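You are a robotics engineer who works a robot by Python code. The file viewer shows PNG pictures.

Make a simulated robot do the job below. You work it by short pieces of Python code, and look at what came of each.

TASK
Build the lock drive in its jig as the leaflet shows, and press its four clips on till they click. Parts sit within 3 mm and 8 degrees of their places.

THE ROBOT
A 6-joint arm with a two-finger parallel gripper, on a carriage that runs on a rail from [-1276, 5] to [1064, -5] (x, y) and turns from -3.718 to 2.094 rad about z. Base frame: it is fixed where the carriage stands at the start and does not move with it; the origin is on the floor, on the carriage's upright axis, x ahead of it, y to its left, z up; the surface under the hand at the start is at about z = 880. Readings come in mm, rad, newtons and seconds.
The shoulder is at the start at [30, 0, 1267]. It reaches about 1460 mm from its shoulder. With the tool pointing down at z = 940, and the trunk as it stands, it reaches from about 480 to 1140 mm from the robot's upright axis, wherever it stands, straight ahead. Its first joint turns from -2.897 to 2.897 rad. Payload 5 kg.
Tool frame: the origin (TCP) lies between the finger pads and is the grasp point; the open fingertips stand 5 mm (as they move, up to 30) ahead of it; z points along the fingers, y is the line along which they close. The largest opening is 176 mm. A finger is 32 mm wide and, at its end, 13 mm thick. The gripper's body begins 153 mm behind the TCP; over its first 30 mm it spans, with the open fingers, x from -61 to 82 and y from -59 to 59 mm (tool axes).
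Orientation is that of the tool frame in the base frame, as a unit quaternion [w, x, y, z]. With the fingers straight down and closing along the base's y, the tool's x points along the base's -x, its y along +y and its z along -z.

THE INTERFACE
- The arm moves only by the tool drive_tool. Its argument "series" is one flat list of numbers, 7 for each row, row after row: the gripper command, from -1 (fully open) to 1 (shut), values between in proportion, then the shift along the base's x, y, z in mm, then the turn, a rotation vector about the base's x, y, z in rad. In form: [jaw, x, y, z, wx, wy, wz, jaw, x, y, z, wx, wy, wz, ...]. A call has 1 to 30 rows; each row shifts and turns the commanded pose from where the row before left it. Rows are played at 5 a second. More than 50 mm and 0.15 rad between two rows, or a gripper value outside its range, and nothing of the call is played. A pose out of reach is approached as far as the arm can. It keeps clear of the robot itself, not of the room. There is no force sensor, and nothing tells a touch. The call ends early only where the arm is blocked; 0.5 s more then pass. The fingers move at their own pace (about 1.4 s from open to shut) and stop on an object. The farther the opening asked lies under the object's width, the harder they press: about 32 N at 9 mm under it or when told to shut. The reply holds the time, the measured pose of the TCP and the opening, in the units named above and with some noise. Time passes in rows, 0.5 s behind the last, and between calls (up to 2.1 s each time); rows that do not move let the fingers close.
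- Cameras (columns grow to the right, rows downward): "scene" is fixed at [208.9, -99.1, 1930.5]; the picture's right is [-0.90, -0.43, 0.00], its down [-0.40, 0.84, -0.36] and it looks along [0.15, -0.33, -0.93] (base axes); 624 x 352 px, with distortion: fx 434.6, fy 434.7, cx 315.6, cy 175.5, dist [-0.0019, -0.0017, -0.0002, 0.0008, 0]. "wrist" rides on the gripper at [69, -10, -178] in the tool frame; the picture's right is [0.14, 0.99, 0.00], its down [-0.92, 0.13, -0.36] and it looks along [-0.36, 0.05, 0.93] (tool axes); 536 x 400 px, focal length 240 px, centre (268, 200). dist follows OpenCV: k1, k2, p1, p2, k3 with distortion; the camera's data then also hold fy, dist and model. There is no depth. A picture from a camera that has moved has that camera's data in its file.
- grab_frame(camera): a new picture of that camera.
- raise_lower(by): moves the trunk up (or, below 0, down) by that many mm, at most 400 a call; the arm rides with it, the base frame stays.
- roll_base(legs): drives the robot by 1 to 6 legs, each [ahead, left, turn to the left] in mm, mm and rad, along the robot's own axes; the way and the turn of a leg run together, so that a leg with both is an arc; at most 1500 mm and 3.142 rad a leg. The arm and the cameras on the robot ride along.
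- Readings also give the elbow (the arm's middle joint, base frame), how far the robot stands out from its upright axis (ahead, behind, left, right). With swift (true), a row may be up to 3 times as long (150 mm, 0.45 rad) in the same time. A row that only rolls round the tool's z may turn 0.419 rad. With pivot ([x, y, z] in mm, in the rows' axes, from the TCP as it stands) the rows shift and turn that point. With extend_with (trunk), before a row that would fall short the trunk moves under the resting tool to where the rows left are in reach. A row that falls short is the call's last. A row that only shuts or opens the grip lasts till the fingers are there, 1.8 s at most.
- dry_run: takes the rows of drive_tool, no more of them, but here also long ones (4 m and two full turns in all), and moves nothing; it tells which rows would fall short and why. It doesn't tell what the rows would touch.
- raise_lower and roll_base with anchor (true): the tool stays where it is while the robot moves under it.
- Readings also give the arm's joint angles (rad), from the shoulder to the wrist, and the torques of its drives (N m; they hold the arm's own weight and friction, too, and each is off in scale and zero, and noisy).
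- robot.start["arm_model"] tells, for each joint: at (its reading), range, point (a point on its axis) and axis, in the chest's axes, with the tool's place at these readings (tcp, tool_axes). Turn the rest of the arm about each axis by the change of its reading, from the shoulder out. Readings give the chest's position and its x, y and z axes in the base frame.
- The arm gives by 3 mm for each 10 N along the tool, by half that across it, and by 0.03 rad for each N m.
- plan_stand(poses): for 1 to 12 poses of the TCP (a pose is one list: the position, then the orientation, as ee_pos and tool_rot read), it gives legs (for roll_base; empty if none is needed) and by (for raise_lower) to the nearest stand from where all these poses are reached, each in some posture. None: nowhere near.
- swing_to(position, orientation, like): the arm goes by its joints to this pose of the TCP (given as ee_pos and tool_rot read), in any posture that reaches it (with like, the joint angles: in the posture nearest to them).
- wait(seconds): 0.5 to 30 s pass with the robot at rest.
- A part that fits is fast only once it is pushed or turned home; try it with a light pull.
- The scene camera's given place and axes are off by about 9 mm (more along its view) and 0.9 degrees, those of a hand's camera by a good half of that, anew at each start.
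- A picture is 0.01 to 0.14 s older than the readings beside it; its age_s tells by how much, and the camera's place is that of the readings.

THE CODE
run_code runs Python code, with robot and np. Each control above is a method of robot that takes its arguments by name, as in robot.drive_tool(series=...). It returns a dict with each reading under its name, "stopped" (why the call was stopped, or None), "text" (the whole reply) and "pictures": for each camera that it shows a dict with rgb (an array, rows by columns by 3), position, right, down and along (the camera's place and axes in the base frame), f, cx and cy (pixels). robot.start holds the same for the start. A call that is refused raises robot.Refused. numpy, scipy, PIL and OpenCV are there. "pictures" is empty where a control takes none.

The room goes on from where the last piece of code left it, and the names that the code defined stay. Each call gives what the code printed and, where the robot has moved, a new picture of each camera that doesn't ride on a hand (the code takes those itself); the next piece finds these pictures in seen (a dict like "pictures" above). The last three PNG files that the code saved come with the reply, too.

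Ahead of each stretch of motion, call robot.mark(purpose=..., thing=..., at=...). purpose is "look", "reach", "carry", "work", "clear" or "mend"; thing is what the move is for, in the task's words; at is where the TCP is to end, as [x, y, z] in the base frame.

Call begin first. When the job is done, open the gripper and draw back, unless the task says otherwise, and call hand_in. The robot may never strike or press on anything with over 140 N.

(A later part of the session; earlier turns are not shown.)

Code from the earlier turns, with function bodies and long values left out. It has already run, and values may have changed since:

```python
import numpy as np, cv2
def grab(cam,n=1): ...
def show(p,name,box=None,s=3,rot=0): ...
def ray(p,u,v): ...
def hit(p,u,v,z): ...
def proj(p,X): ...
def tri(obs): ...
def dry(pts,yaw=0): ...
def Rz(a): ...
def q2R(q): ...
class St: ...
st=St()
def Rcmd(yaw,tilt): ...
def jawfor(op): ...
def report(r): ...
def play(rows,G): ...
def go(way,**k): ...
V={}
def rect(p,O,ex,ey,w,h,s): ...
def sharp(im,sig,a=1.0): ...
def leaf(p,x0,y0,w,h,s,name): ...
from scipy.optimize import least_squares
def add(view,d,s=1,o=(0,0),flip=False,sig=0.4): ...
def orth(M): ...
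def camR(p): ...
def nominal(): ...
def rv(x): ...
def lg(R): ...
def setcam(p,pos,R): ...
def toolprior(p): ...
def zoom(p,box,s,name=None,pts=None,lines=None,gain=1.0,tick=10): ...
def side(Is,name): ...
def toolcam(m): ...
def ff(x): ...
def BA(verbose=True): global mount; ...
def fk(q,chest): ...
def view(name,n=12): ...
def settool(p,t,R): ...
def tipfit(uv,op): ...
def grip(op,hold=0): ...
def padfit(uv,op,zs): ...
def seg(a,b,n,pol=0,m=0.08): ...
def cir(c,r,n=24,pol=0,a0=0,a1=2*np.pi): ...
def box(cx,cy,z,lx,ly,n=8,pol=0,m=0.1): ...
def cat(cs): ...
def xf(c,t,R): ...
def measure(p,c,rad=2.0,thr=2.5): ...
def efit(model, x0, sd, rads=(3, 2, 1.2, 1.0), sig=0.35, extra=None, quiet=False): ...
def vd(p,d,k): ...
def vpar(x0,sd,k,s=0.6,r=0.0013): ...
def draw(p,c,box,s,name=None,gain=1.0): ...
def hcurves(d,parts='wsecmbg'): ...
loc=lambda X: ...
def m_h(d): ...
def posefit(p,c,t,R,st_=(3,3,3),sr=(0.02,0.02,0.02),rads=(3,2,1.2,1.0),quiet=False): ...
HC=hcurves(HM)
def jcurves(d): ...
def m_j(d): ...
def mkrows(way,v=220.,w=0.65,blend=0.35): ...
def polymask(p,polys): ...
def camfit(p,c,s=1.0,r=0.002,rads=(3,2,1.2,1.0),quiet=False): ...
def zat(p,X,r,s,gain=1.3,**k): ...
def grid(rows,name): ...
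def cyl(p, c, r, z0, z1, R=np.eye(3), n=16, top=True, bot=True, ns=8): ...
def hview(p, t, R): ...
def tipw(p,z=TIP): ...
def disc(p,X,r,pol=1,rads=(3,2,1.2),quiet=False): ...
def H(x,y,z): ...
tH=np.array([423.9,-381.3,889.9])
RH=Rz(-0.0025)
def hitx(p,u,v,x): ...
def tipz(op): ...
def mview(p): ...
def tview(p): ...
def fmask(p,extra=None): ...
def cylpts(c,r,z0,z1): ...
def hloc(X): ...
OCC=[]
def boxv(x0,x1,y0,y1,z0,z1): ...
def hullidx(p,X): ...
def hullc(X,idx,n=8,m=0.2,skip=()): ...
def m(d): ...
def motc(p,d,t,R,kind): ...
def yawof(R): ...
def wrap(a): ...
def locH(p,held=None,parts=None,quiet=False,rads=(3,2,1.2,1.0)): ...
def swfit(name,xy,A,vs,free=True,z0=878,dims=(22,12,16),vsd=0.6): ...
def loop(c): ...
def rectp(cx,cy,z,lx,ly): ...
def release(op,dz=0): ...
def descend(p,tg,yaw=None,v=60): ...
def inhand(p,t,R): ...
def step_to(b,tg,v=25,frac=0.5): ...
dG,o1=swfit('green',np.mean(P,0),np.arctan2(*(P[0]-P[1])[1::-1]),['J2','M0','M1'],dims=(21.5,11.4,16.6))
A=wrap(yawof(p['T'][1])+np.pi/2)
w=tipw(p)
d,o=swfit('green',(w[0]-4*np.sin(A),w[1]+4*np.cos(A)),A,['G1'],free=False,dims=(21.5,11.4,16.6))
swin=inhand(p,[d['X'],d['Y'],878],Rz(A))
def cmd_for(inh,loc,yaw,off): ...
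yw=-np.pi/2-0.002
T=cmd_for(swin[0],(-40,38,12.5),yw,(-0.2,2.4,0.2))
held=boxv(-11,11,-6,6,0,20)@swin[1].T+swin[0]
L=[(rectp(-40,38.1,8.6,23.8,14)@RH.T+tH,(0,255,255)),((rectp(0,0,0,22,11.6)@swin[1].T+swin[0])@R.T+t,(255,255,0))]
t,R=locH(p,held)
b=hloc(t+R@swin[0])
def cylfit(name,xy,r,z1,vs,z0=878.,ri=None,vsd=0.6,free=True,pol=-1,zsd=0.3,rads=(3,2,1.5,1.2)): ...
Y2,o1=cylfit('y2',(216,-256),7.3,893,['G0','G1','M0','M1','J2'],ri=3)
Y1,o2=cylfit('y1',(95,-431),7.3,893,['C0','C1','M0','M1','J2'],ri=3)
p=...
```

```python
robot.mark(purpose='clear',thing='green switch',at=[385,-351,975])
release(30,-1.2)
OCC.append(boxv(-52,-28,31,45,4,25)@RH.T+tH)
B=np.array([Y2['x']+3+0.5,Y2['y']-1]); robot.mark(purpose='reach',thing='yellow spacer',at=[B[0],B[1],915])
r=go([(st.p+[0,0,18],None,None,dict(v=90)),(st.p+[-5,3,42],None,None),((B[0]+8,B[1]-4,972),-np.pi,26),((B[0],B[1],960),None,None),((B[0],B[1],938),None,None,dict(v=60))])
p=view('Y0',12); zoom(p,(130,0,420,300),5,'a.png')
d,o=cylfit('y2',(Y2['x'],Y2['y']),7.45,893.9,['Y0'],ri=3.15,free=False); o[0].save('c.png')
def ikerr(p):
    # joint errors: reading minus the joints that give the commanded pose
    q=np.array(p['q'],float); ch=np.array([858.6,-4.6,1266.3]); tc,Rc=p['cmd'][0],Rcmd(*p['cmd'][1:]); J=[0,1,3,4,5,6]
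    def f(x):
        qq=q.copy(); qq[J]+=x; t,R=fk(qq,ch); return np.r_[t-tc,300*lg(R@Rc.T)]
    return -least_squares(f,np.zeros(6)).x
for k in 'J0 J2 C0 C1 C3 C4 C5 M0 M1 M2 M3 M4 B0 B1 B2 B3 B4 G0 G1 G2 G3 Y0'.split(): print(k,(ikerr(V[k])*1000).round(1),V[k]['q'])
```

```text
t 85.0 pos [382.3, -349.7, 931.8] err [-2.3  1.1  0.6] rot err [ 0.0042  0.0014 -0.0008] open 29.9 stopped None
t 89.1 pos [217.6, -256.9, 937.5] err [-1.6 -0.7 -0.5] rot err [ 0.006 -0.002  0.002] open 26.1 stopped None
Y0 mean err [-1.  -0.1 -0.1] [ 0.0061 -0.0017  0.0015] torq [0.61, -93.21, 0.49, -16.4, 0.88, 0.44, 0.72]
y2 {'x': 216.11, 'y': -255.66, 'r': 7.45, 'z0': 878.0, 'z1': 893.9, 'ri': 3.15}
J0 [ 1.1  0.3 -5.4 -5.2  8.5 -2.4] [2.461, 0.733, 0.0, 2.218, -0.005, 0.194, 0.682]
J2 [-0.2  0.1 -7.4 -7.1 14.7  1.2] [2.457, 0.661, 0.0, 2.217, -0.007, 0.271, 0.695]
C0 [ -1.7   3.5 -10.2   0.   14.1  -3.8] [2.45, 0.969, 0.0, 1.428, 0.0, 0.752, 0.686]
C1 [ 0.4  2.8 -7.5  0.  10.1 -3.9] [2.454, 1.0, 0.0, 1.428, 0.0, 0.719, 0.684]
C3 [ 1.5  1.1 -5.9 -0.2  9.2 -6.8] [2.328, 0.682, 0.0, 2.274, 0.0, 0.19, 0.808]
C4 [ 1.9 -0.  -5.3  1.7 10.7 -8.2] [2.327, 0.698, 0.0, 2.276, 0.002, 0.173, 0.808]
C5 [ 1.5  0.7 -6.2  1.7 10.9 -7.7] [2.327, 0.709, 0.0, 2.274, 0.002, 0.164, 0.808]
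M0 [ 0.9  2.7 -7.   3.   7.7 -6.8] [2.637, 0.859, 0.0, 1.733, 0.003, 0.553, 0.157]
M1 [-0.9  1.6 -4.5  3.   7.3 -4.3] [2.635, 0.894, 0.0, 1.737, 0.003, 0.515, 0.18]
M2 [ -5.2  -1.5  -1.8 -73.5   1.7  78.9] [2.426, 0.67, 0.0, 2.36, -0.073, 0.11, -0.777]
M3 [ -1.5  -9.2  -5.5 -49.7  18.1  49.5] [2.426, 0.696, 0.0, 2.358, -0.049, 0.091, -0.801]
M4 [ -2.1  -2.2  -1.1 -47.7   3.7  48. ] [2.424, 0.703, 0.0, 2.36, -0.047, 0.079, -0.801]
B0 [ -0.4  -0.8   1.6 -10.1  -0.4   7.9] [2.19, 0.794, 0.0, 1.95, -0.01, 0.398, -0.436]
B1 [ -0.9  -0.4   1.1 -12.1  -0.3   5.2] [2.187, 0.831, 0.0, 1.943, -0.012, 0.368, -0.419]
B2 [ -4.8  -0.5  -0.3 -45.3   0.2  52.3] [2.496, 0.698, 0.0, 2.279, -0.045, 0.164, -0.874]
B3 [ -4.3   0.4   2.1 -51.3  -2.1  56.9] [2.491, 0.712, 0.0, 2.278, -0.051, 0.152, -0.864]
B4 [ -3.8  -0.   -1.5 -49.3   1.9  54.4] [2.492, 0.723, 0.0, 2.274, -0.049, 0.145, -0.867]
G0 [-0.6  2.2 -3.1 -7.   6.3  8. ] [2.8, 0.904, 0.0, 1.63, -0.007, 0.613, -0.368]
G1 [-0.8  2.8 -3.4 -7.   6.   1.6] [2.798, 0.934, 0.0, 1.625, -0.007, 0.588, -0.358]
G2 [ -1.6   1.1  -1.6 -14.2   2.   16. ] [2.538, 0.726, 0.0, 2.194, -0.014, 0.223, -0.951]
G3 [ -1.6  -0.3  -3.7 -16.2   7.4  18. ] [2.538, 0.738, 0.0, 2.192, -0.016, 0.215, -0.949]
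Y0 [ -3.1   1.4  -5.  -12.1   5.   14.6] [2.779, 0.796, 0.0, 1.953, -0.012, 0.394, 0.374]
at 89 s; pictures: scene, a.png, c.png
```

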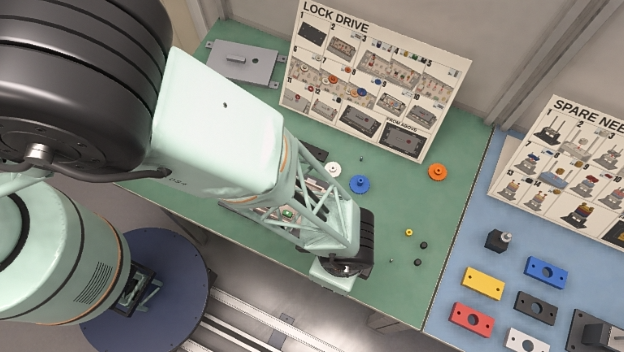

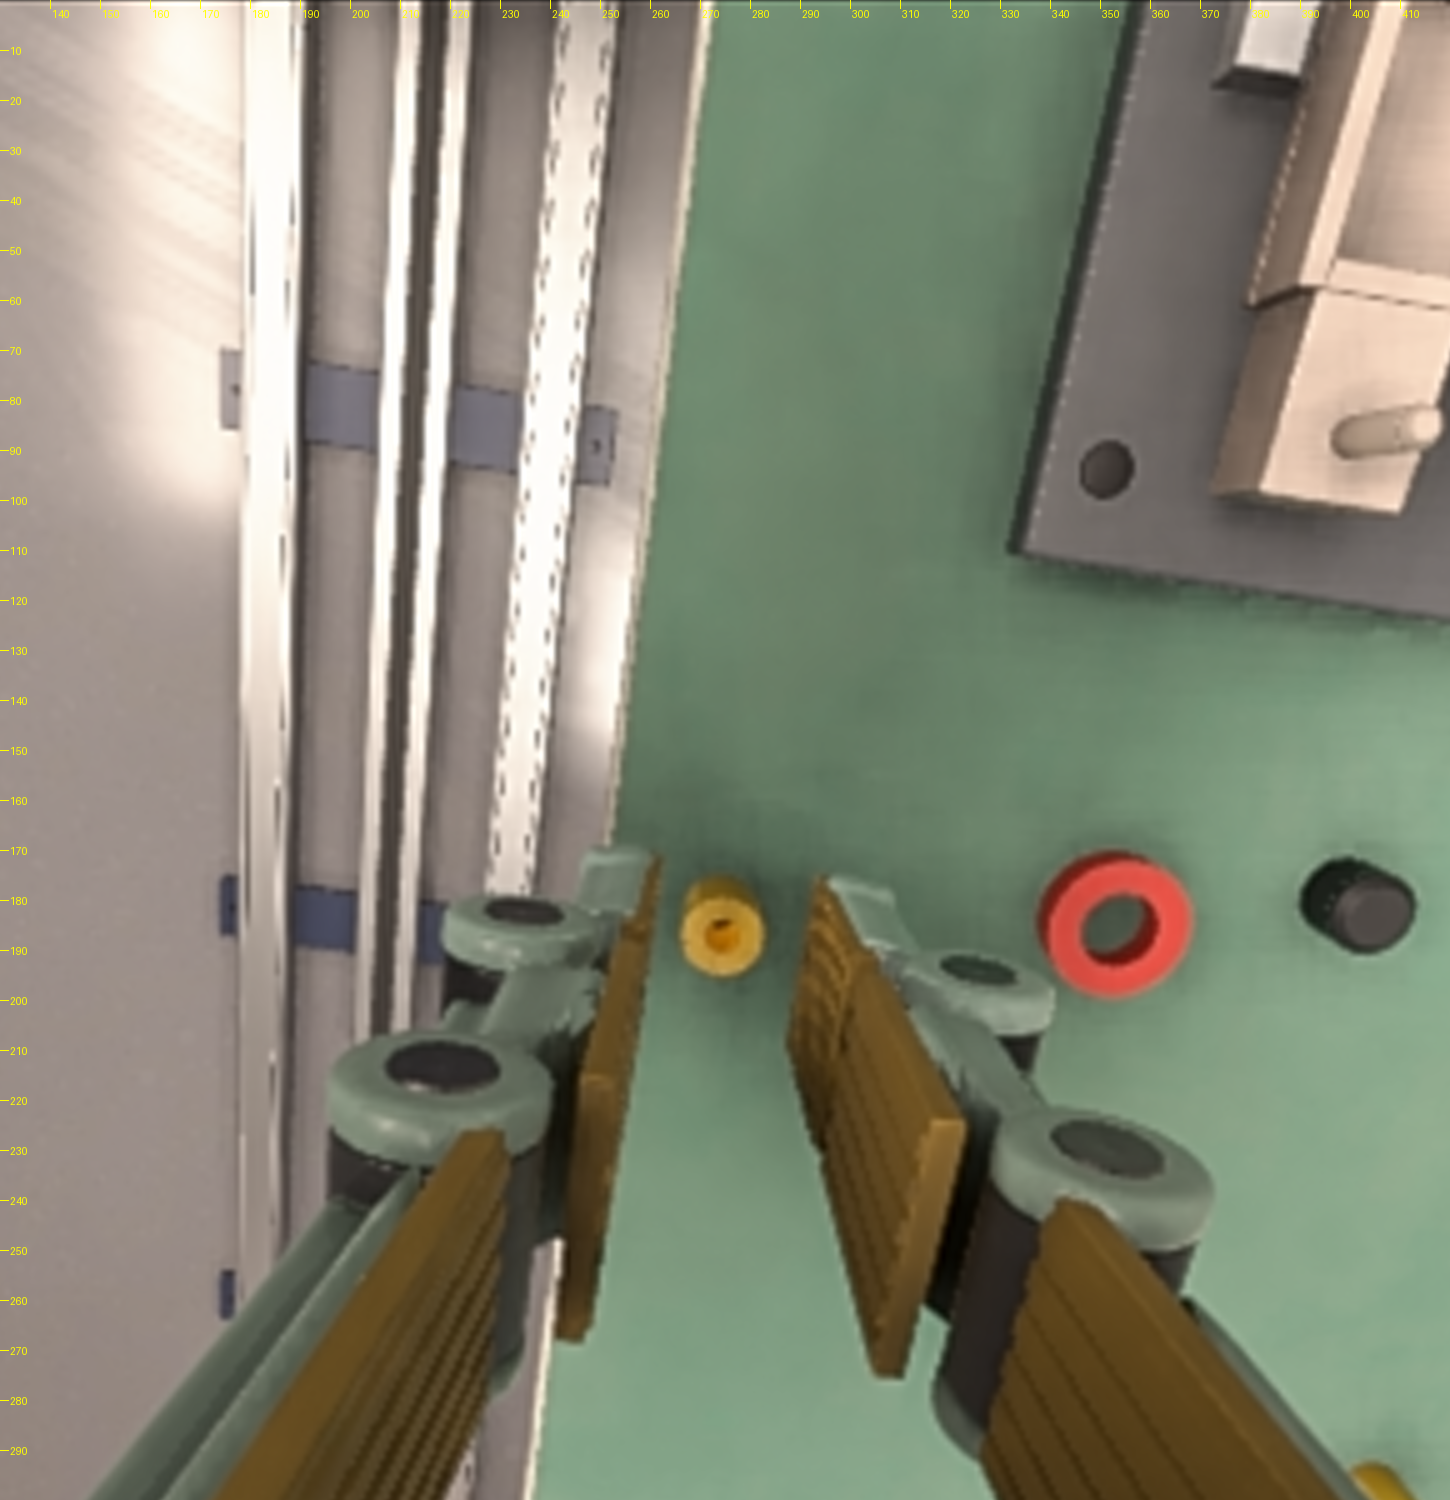

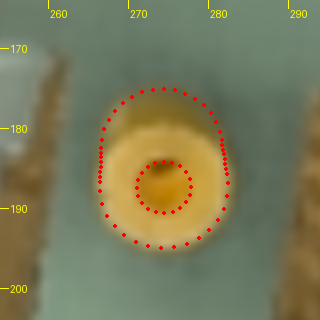

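```python
descend(V['Y0'],[d['x']+3,d['y'],886])
grip(5)
p=view('Y1',10); w=tipw(p)
def topfit(p,X,ro,ri,pol=-1,arc=None):
    # concentric circles on a held part's top face
    def m(d):
        c=[cir([d['x'],d['y'],X[2]],d['ri'],24,pol)]
        if ro: c+=[cir([d['x'],d['y'],X[2]],d['ro'],10,0,a,b) for a,b in (arc or [(0,2*np.pi)])]
        return [(q,cat(c))]
    q=dict(p); q.pop('mask',None); d=efit(m,dict(x=X[0],y=X[1],ri=ri,ro=ro),dict(x=2,y=2,ri=0.3,ro=0.3 if ro else 0),rads=(2,1.5,1.2))
    return np.array([d['x'],d['y'],X[2]]),zat(p,[d['x'],d['y'],X[2]],20,12,pts=proj(p,m(d)[0][1][0]))
X,I=topfit(p,[w[0]-3,w[1],893.9],7.45,3.15,arc=[(-0.8,0.8),(np.pi-0.8,np.pi+0.8)]); spin=inhand(p,X-[0,0,15.9],np.eye(3)); print(spin[0])
yw=-np.pi; T=cmd_for(spin[0],(-74,16,20),yw,(-1.3,0,0.3))
robot.mark(purpose='carry',thing='yellow spacer',at=list(T-[0,0,16]))
r=go([(st.p+[0,0,25],None,None,dict(v=110)),((232,-268,978),None,None),((T[0]-8,T[1]+8,978),yw,None),((T[0],T[1],968),None,None),(T,None,None,dict(v=50))])
p=view('Y2',12); held=cylpts([0,0],7.5,0,16)@spin[1].T+spin[0]; t,R=locH(p,held)
X2,I2=topfit(p,t+R@(spin[0]+spin[1]@[0,0,15.9]),7.45,3.15,arc=[(-0.8,0.8),(np.pi-0.8,np.pi+0.8)])
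b=hloc(t+R@spin[0]); print('spacer',b.round(2),hloc(X2).round(2)); side([I,I2],'c.png')
draw(mview(p),xf(HC,tH,RH),(130,0,420,300),5,'a.png')
```

```text
descend [  0.25  -0.02 -22.17] 0
t 90.3 pos [219.9, -254.7, 916.3] err [0.5 1.5 0.5] rot err [0.006 0.    0.002] open 26.1 stopped None
t 91.0 pos [219.9, -254.7, 916.2] err [0.5 1.5 0.4] rot err [0.006 0.    0.002] open 13.8 stopped None
Y1 mean err [0.8 1.6 0.2] [ 0.0053 -0.0015  0.0013] torq [2.71, -94.74, 0.0, -16.2, 0.9, 0.47, 0.61]
n 38 / 44 mad 0.17 x=217.12(0.08) y=-253.70(0.12) ri=3.22(0.09) ro=7.58(0.09)
[-3.14854977 -0.7017791  38.06603376]
t 93.3 pos [352.7, -364.6, 948.0] err [-1.7  1.2  0.3] rot err [ 0.002 -0.004 -0.   ] open 13.8 stopped None
Y2 mean err [-1.4  1.2  0.8] [ 0.0021 -0.0041  0.0007] torq [2.02, -84.69, 1.03, -14.57, 0.67, 0.41, 0.69]
n 216 / 494 mad 0.13 x=0.64(0.07) y=-0.49(0.08) z=-0.22(0.15) a=0.0003(0.0012) b=0.0003(0.0011) c=0.0002(0.0006)
  tool-cmd [-0.74  0.69  0.55] [ 0.0024 -0.0038  0.0009] tip in housing [-69.58  16.52  28.62]
n 43 / 44 mad 0.13 x=350.48(0.08) y=-364.68(0.09) ri=3.18(0.08) ro=7.56(0.08)
spacer [-73.3   16.78  20.24] [-73.46  16.43  36.14]
at 93 s; pictures: scene, c.png, a.png
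```

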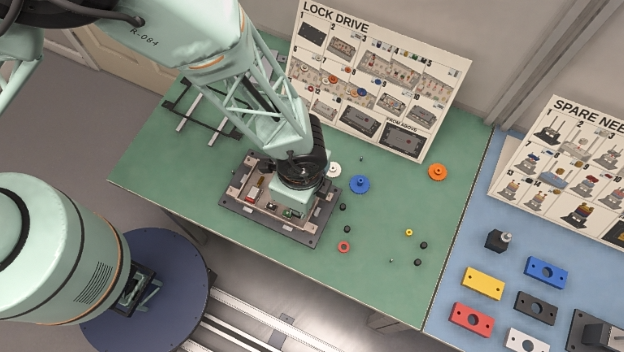

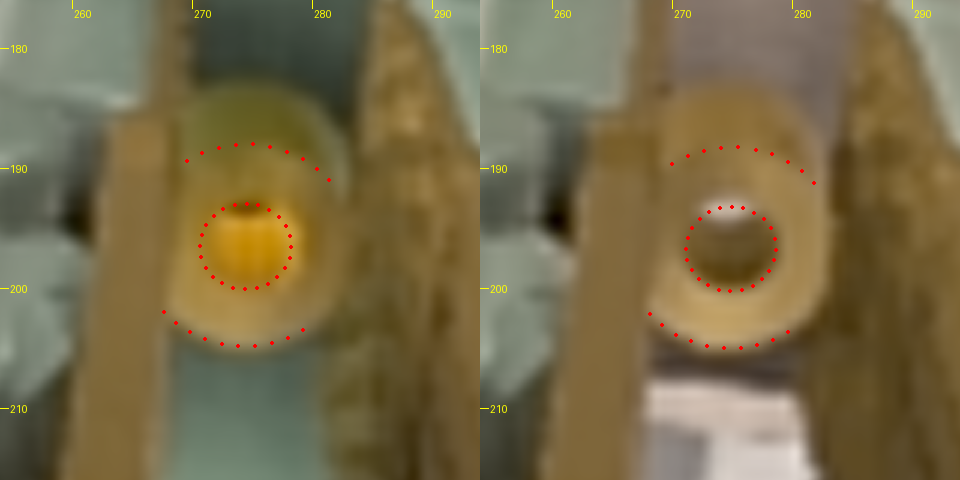

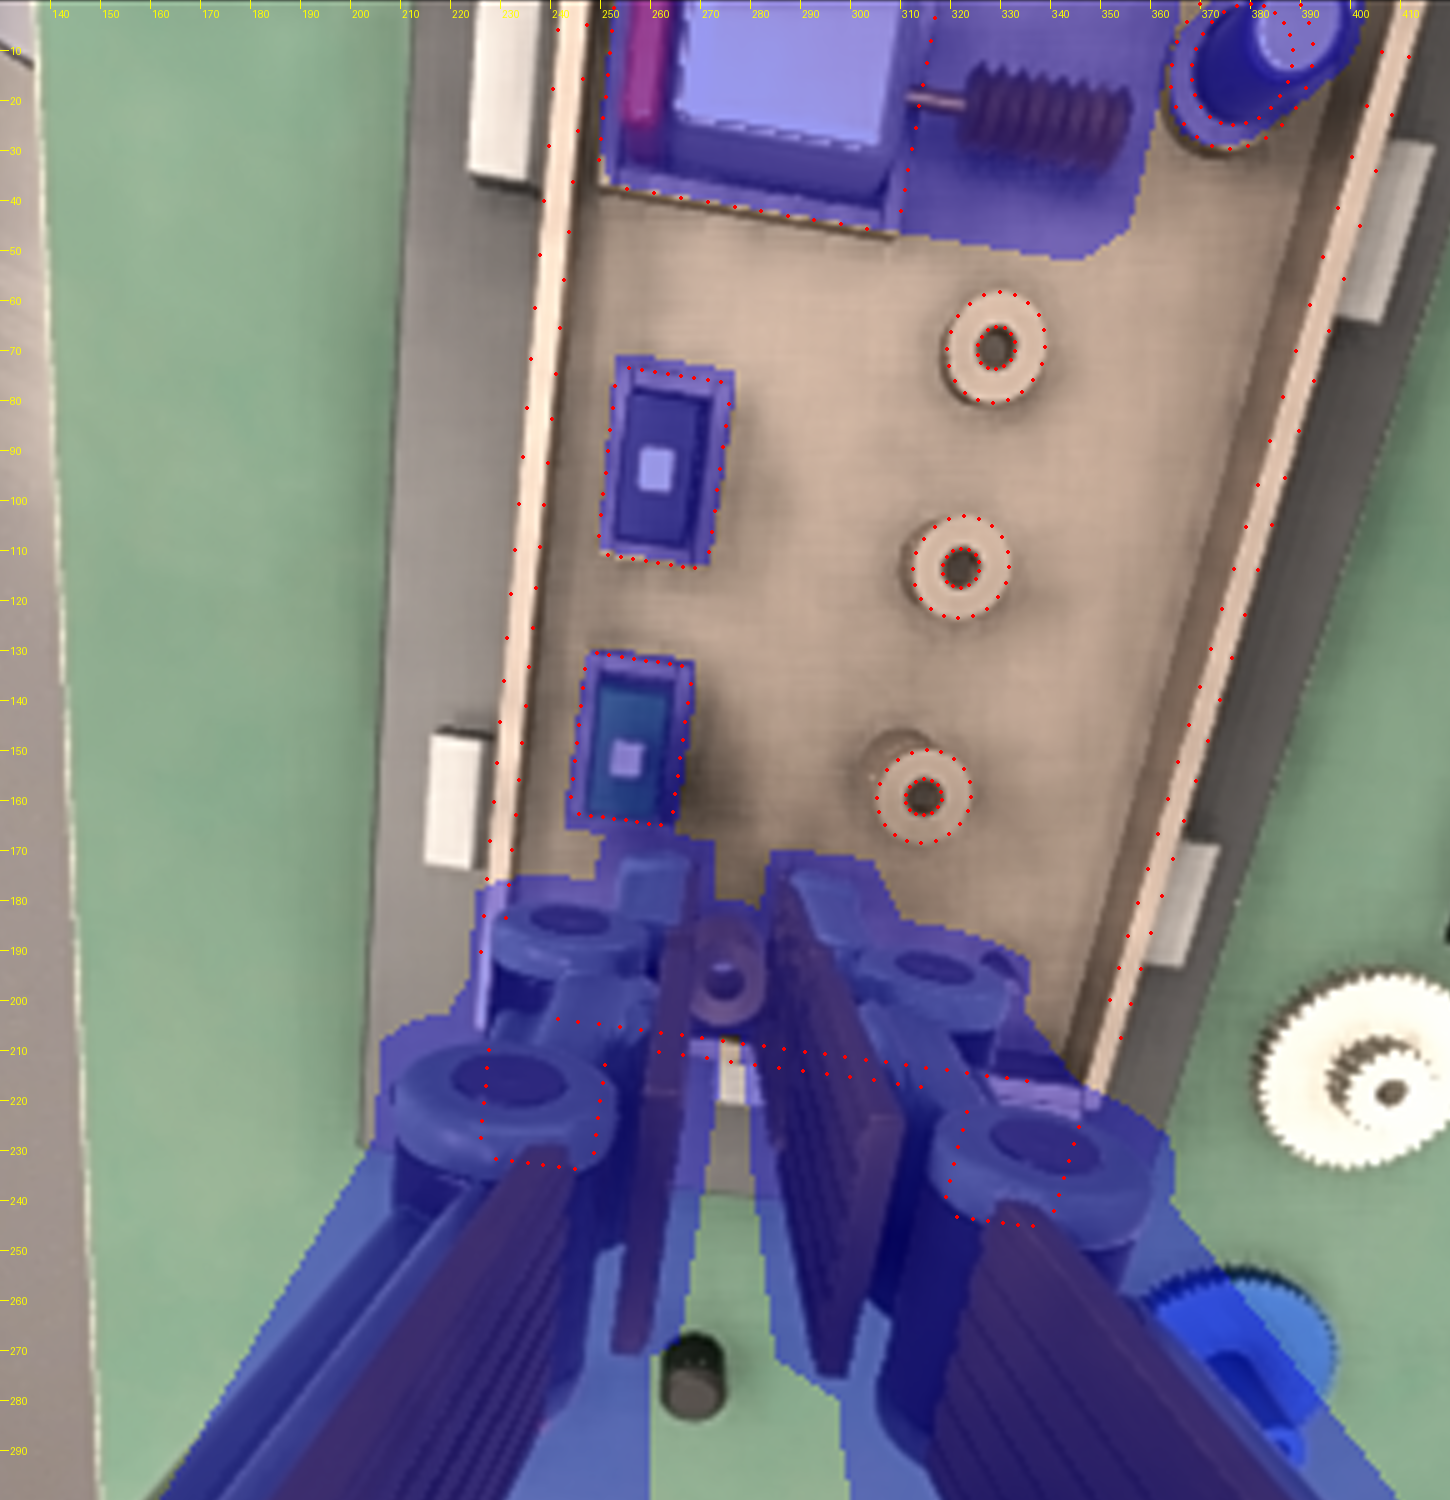

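```python
def held_loc(p,inh): t,R=p['T']; return hloc(t+R@inh)
spin=(R.T@(X2-t)-spin[1]@[0,0,15.9],spin[1]); b=held_loc(p,spin[0])
step_to(b,[-73.9,16,13],v=18,frac=0.25)
p=view('Y3',10); t,R=locH(p,held); b=held_loc(p,spin[0]); X2,I2=topfit(p,t+R@(spin[0]+spin[1]@[0,0,15.9]),7.45,3.15,arc=[(-0.8,0.8),(np.pi-0.8,np.pi+0.8)]); print('spacer',b.round(2),hloc(X2).round(2))
Is=[I2]
if b[2]<14.8:
    step_to(b,[-73.9,16,4],v=25,frac=0.3)
    p=view('Y4',10); t,R=locH(p,held); b=held_loc(p,spin[0]); X2,I2=topfit(p,t+R@(spin[0]+spin[1]@[0,0,15.9]),7.45,3.15,arc=[(-0.8,0.8),(np.pi-0.8,np.pi+0.8)]); print('spacer',b.round(2),hloc(X2).round(2)); Is.append(I2)
side(Is,'c.png')
```

```text
t 94.5 pos [352.0, -364.9, 940.4] err [-1.9  1.3 -0. ] rot err [ 0.002 -0.004 -0.   ] open 13.8 stopped None
Y3 mean err [-1.5  2.  -0.1] [ 0.0026 -0.0036 -0.0003] torq [0.79, -86.74, -0.01, -14.46, 0.72, 0.75, 0.89]
n 214 / 494 mad 0.132 x=0.78(0.06) y=-0.83(0.07) z=-0.49(0.14) a=0.0001(0.0012) b=0.0002(0.0011) c=0.0009(0.0006)
  tool-cmd [-0.72  1.19 -0.55] [ 0.0027 -0.0034  0.0006] tip in housing [-70.05  16.64  20.28]
n 41 / 44 mad 0.102 x=350.11(0.07) y=-364.53(0.09) ri=3.25(0.06) ro=7.60(0.08)
spacer [-73.9   16.51  11.9 ] [-73.84  16.59  27.8 ]
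t 95.3 pos [352.1, -366.7, 931.1] err [-1.8  0.  -1.4] rot err [ 0.002 -0.004 -0.   ] open 13.8 stopped None
Y4 mean err [-0.9  0.1 -0.9] [ 0.0018 -0.004   0.0008] torq [1.92, -87.89, 1.08, -12.35, 0.89, 0.59, 1.07]
n 211 / 494 mad 0.133 x=0.26(0.06) y=0.81(0.06) z=0.76(0.13) a=-0.0001(0.0012) b=-0.0001(0.0011) c=-0.0003(0.0006)
  tool-cmd [-0.62  0.88 -0.12] [ 0.0017 -0.0041  0.0005] tip in housing [-69.92  15.79  12.81]
n 43 / 44 mad 0.131 x=350.26(0.07) y=-365.32(0.09) ri=3.30(0.07) ro=7.59(0.08)
spacer [-73.77  15.65   4.43] [-73.68  15.8   20.33]
at 95 s; pictures: scene, c.png
```

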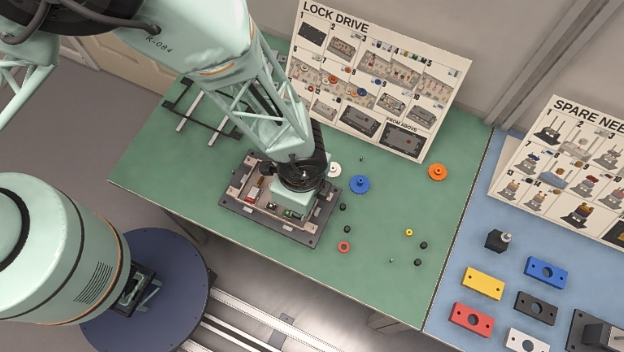

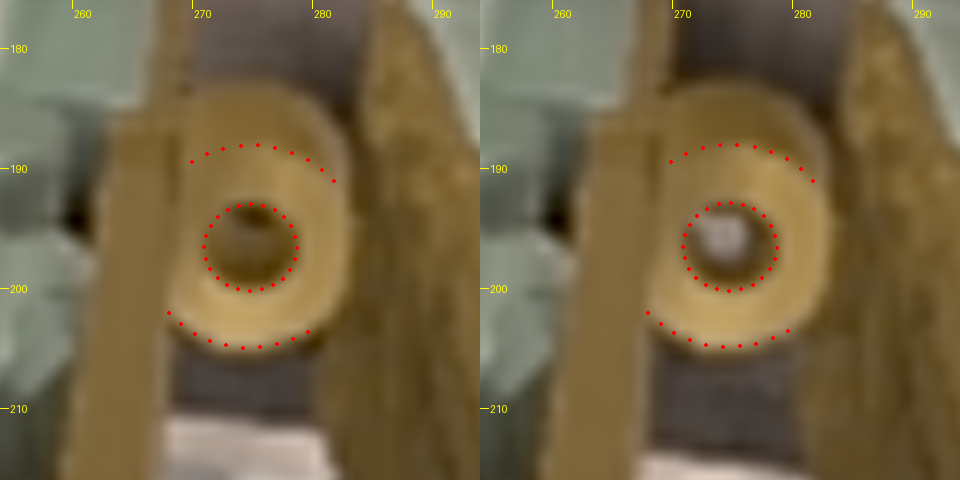

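```python
robot.mark(purpose='clear',thing='yellow spacer',at=[354,-367,975])
release(23)
OCC.append(cylpts(H(-74,16,0),7.6,894,910))
B=np.array([Y1['x']+0.5,Y1['y']-1]); robot.mark(purpose='reach',thing='second yellow spacer',at=[B[0],B[1],918])
r=go([(st.p+[0,0,18],None,None,dict(v=90)),(st.p+[-3,0,44],None,None),((B[0]+25,B[1]+5,972),-np.pi,26),((B[0],B[1],958),None,None),((B[0],B[1],936),None,None,dict(v=60))])
p=view('Z0',12); zoom(p,(130,0,420,300),5,'a.png')
d,o=cylfit('y1',(Y1['x'],Y1['y']),7.5,893.9,['Z0'],ri=3.2,free=False); o[0].save('c.png'); print(tipw(p))
```

```text
t 96.1 pos [352.2, -366.6, 931.4] err [-1.7  0.1 -1.1] rot err [ 0.002 -0.004 -0.   ] open 23.2 stopped None
t 99.0 pos [93.5, -432.7, 936.7] err [-1.  -0.2  0.7] rot err [0.    0.    0.002] open 26.2 stopped None
Z0 mean err [-0.3  0.2  0.9] [ 0.0001 -0.0005  0.0015] torq [0.16, -111.36, 2.27, -24.69, 0.91, 0.36, 0.77]
y1 {'x': 94.13, 'y': -431.14, 'r': 7.5, 'z0': 878.0, 'z1': 893.9, 'ri': 3.2}
[  94.80080758 -431.84490567  907.15450548]
at 99 s; pictures: scene, a.png, c.png
```

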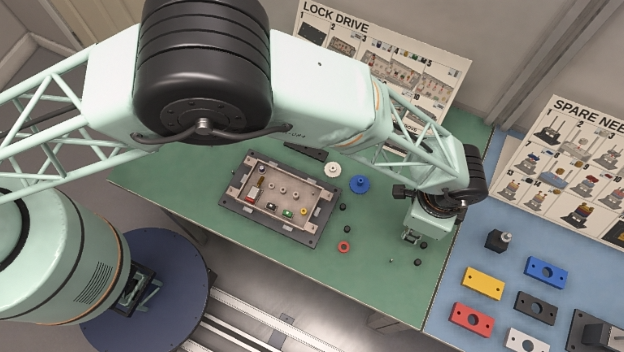

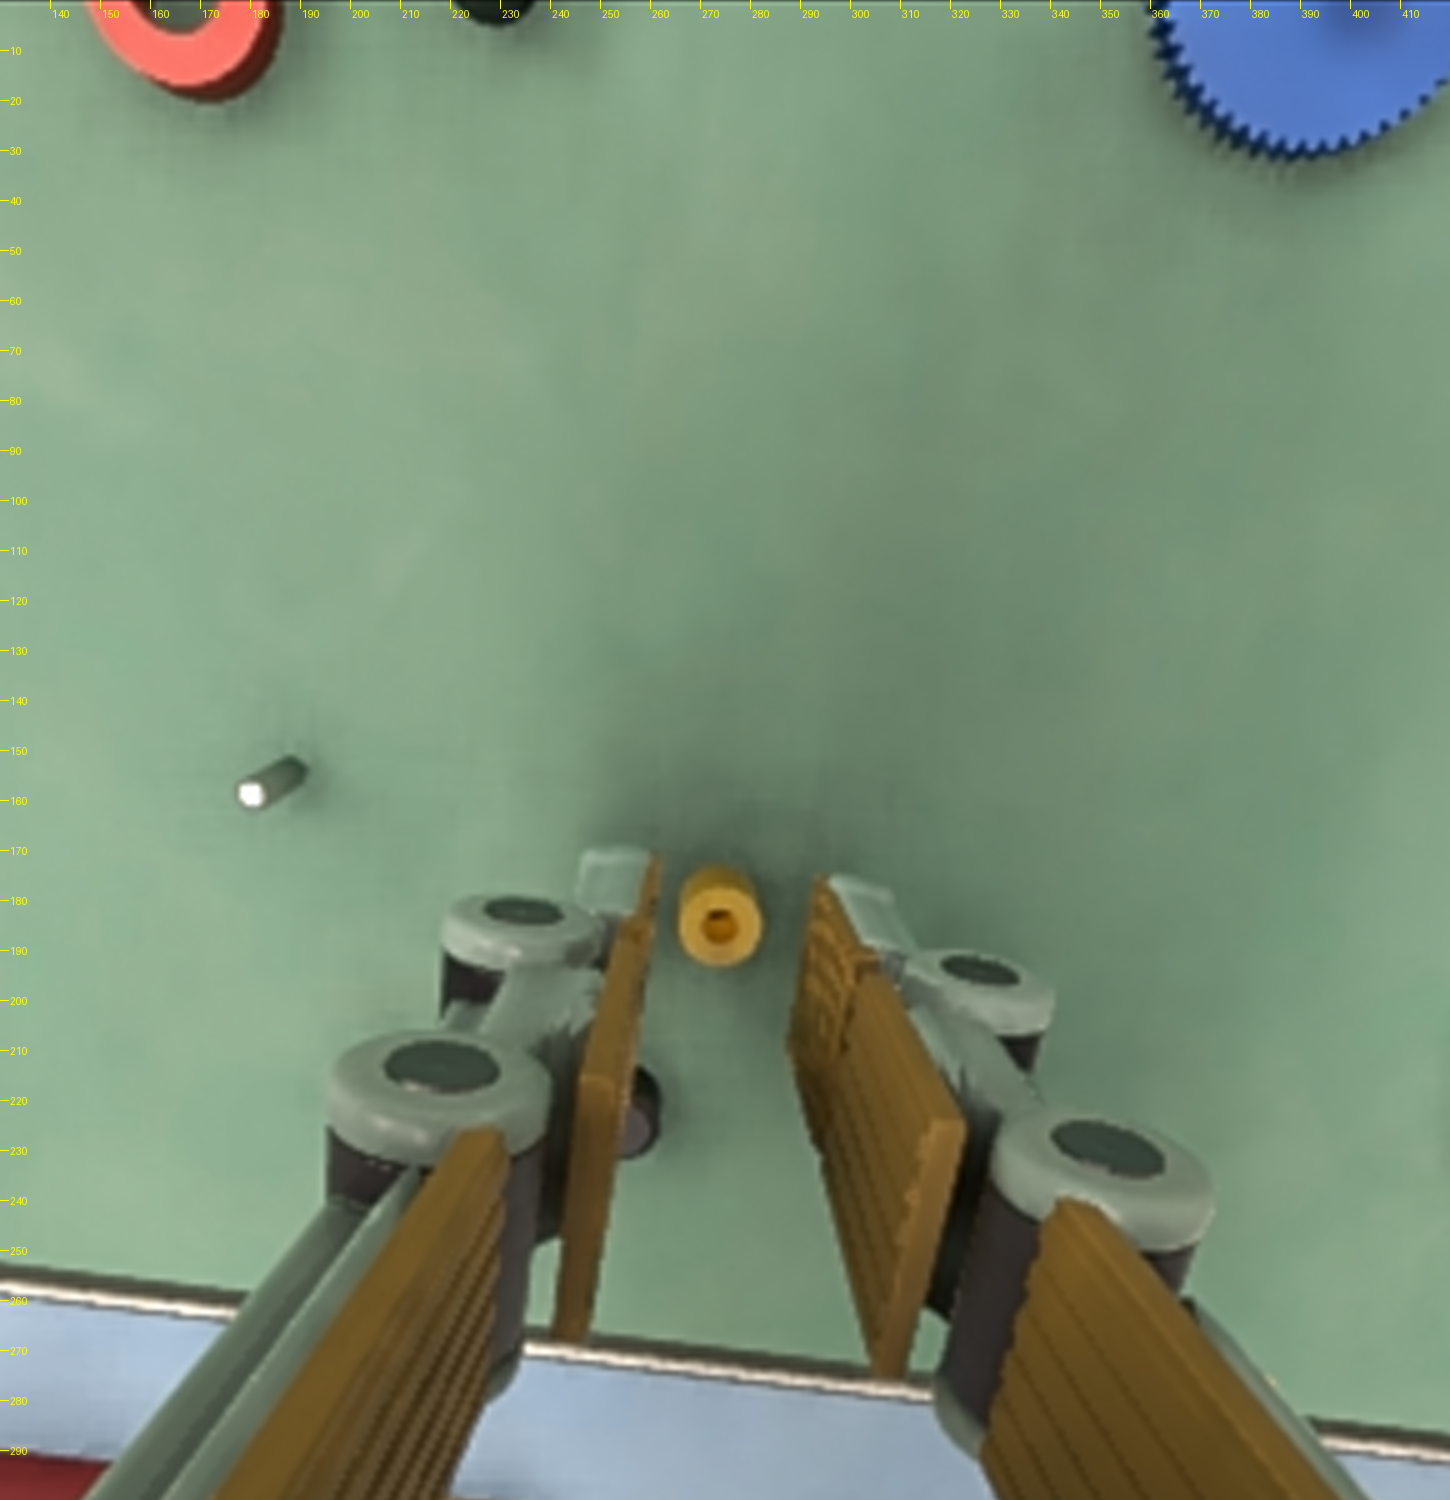

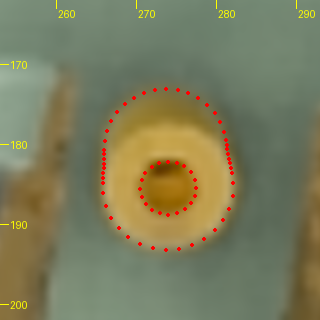

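```python
descend(V['Z0'],[d['x']+1,d['y'],888])
grip(5)
p=view('Z1',10); w=tipw(p); ARC=[(-0.8,0.8),(np.pi-0.8,np.pi+0.8)]
X,I=topfit(p,[w[0]-1,w[1],893.9],7.5,3.2,arc=ARC); spin=inhand(p,X-[0,0,15.9],np.eye(3)); print(spin[0])
yw=-np.pi; T=cmd_for(spin[0],(-74,-38,20),yw,(-0.8,0.7,0.3))
robot.mark(purpose='carry',thing='second yellow spacer',at=list(T-[0,0,10]))
r=go([(st.p+[0,0,25],None,None,dict(v=110)),((118,-430,978),None,None),((T[0]-10,T[1],978),yw,None),((T[0],T[1],968),None,None),(T,None,None,dict(v=50))])
p=view('Z2',12); held=cylpts([0,0],7.5,0,16)@spin[1].T+spin[0]; t,R=locH(p,held)
X2,I2=topfit(p,t+R@(spin[0]+spin[1]@[0,0,15.9]),7.5,3.2,arc=ARC)
print('spacer',held_loc(p,spin[0]).round(2),hloc(X2).round(2)); side([I,I2],'c.png')
spin=(R.T@(X2-t)-spin[1]@[0,0,15.9],spin[1]); b=held_loc(p,spin[0])
zoom(p,(130,0,420,300),5,'a.png')
```

```text
descend [  0.33   0.7  -19.15] 0
t 100.3 pos [93.7, -430.6, 917.3] err [-1.1  1.2  0.5] rot err [0.    0.    0.002] open 26.2 stopped None
t 101.0 pos [93.6, -430.6, 917.1] err [-1.2  1.2  0.3] rot err [0.    0.    0.002] open 14.1 stopped None
Z1 mean err [-0.7  1.   0.4] [0.0003 0.0005 0.0017] torq [0.69, -112.78, 0.31, -23.85, 0.95, 0.69, 0.83]
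n 44 / 44 mad 0.097 x=94.38(0.06) y=-430.35(0.09) ri=3.24(0.07) ro=7.54(0.07)
[ 0.25102331 -0.42339061 39.27486929]
t 103.8 pos [349.9, -419.5, 950.1] err [-0.5  0.7  1.2] rot err [ 0.    -0.004  0.002] open 14.1 stopped None
Z2 mean err [0.6 1.6 0.2] [ 0.0013 -0.0038  0.001 ] torq [0.33, -89.27, 0.86, -15.76, 1.01, 0.86, 0.65]
n 208 / 494 mad 0.14 x=-0.15(0.07) y=0.05(0.08) z=-0.38(0.14) a=-0.0005(0.0012) b=-0.0007(0.0011) c=-0.0003(0.0006)
  tool-cmd [ 0.5   1.64 -0.2 ] [ 0.0008 -0.0044  0.0007] tip in housing [-72.23 -37.    29.08]
n 41 / 44 mad 0.14 x=351.10(0.07) y=-418.37(0.10) ri=3.11(0.08) ro=7.49(0.08)
spacer [-72.53 -37.02  19.5 ] [-72.71 -37.25  35.4 ]
at 104 s; pictures: scene, c.png, a.png
```

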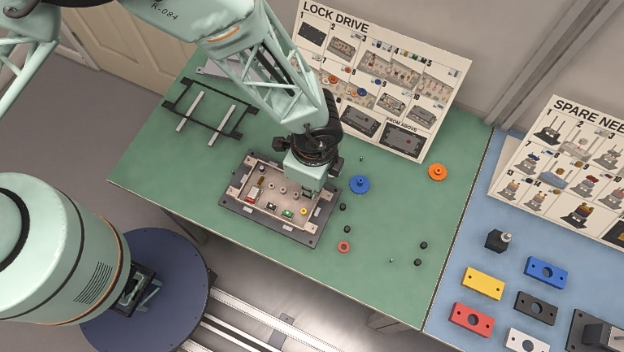

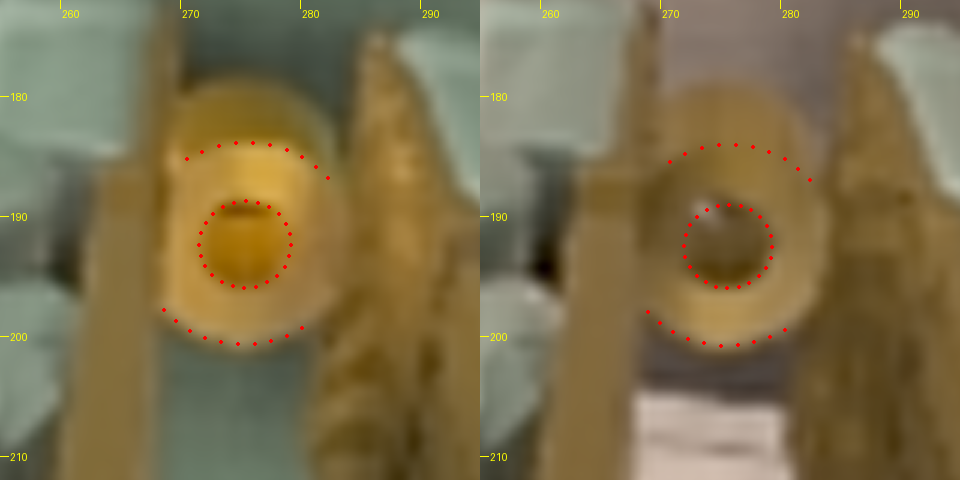

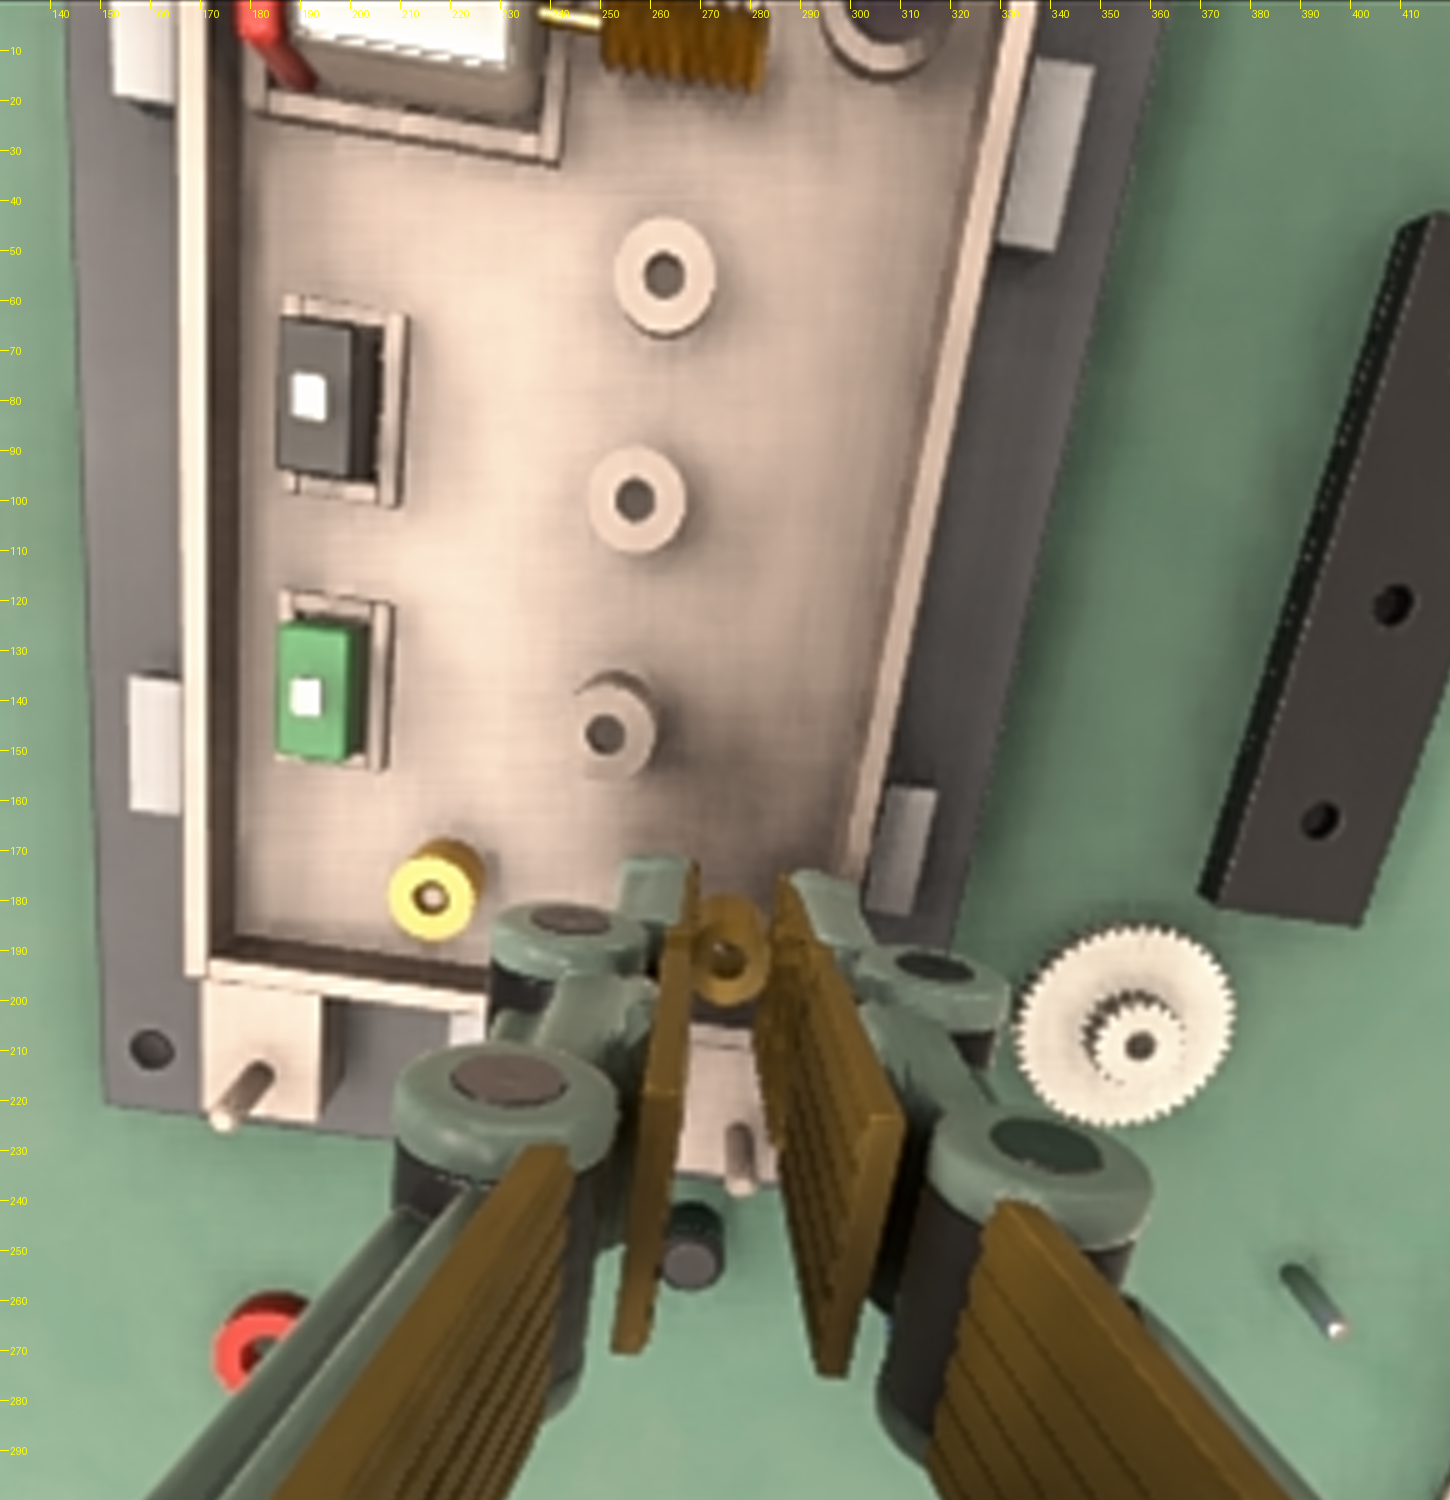

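```python
step_to(b,[-73.95,-38,10.8],v=18,frac=0.22)
p=view('Z3',10); t,R=locH(p,held); b=held_loc(p,spin[0]); X2,I2=topfit(p,t+R@(spin[0]+spin[1]@[0,0,15.9]),7.5,3.2,arc=ARC); print('spacer',b.round(2),hloc(X2).round(2)); I2.save('c.png')
def pinc(q,c,r,z0,z1,rt,zt,R=np.eye(3)):
    a=cyl(q,c,r,z0,z1,R,top=False); return cat([a,xf(cir([0,0,zt],rt,14,1),np.array(c,float),R)])
def pinfit(name,xy,vs,free=True,vsd=0.6,PM=dict(r=2.6,z1=897,rt=1.8,zt=900)):
    x0=dict(PM,x=xy[0],y=xy[1],z0=878); sd=dict(x=3,y=3,r=0.5*free,rt=0.5*free,zt=3*free,z0=0.3*free)
    for k in vs: vpar(x0,sd,k+'_',vsd if len(vs)>1 else 0,0)
    def m(d):
        o=[]
        for k in vs:
            q=vd(V[k],d,k+'_'); q.pop('mask',None); o.append((q,pinc(q,[d['x'],d['y'],0],d['r'],d['z0'],d['z1'],d['rt'],d['zt'])))
        return o
    d=efit(m,x0,sd,rads=(2.5,2,1.5,1.2),quiet=True); print(name,{k:round(float(d[k]),2) for k in('x','y','r','z0','rt','zt')}); return d,[zat(p,[d['x'],d['y'],889],15,10,pts=proj(p,c[0])) for p,c in m(d)]
PA,o1=pinfit('A',(277.6,-565.2),['C0','C1','Z2','L2','J2','B0'])
PB,o2=pinfit('B',(563,-387.4),['H2','H3','J2','C3','C4','B2'])
PC,o3=pinfit('C',(108,-348),['Z0','Z1','J2','Y0','Y1','start'])
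grid([o1,o2,o3],'a.png')
```

```text
t 104.8 pos [348.3, -421.1, 941.1] err [-0.7 -0.1  0.9] rot err [ 0.    -0.004  0.002] open 14.1 stopped None
Z3 mean err [-0.2  0.4  0.4] [ 0.0006 -0.0043  0.0019] torq [1.59, -90.42, 0.14, -16.73, 1.04, 0.54, 0.97]
n 219 / 494 mad 0.129 x=0.02(0.06) y=0.91(0.07) z=-0.34(0.13) a=-0.0002(0.0012) b=0.0003(0.0010) c=-0.0012(0.0005)
  tool-cmd [-0.22  1.31  0.01] [ 0.0004 -0.004   0.0007] tip in housing [-74.27 -38.1   20.59]
n 43 / 44 mad 0.11 x=349.05(0.07) y=-419.42(0.09) ri=3.14(0.07) ro=7.54(0.08)
spacer [-74.68 -38.35  11.01] [-74.75 -38.3   26.91]
A {'x': 276.98, 'y': -564.84, 'r': 3.0, 'z0': 878.06, 'rt': 1.83, 'zt': 899.43}
B {'x': 563.08, 'y': -387.1, 'r': 2.99, 'z0': 878.21, 'rt': 1.94, 'zt': 900.32}
C {'x': 108.46, 'y': -347.34, 'r': 2.98, 'z0': 877.93, 'rt': 1.9, 'zt': 899.38}
at 105 s; pictures: scene, c.png, a.png
```

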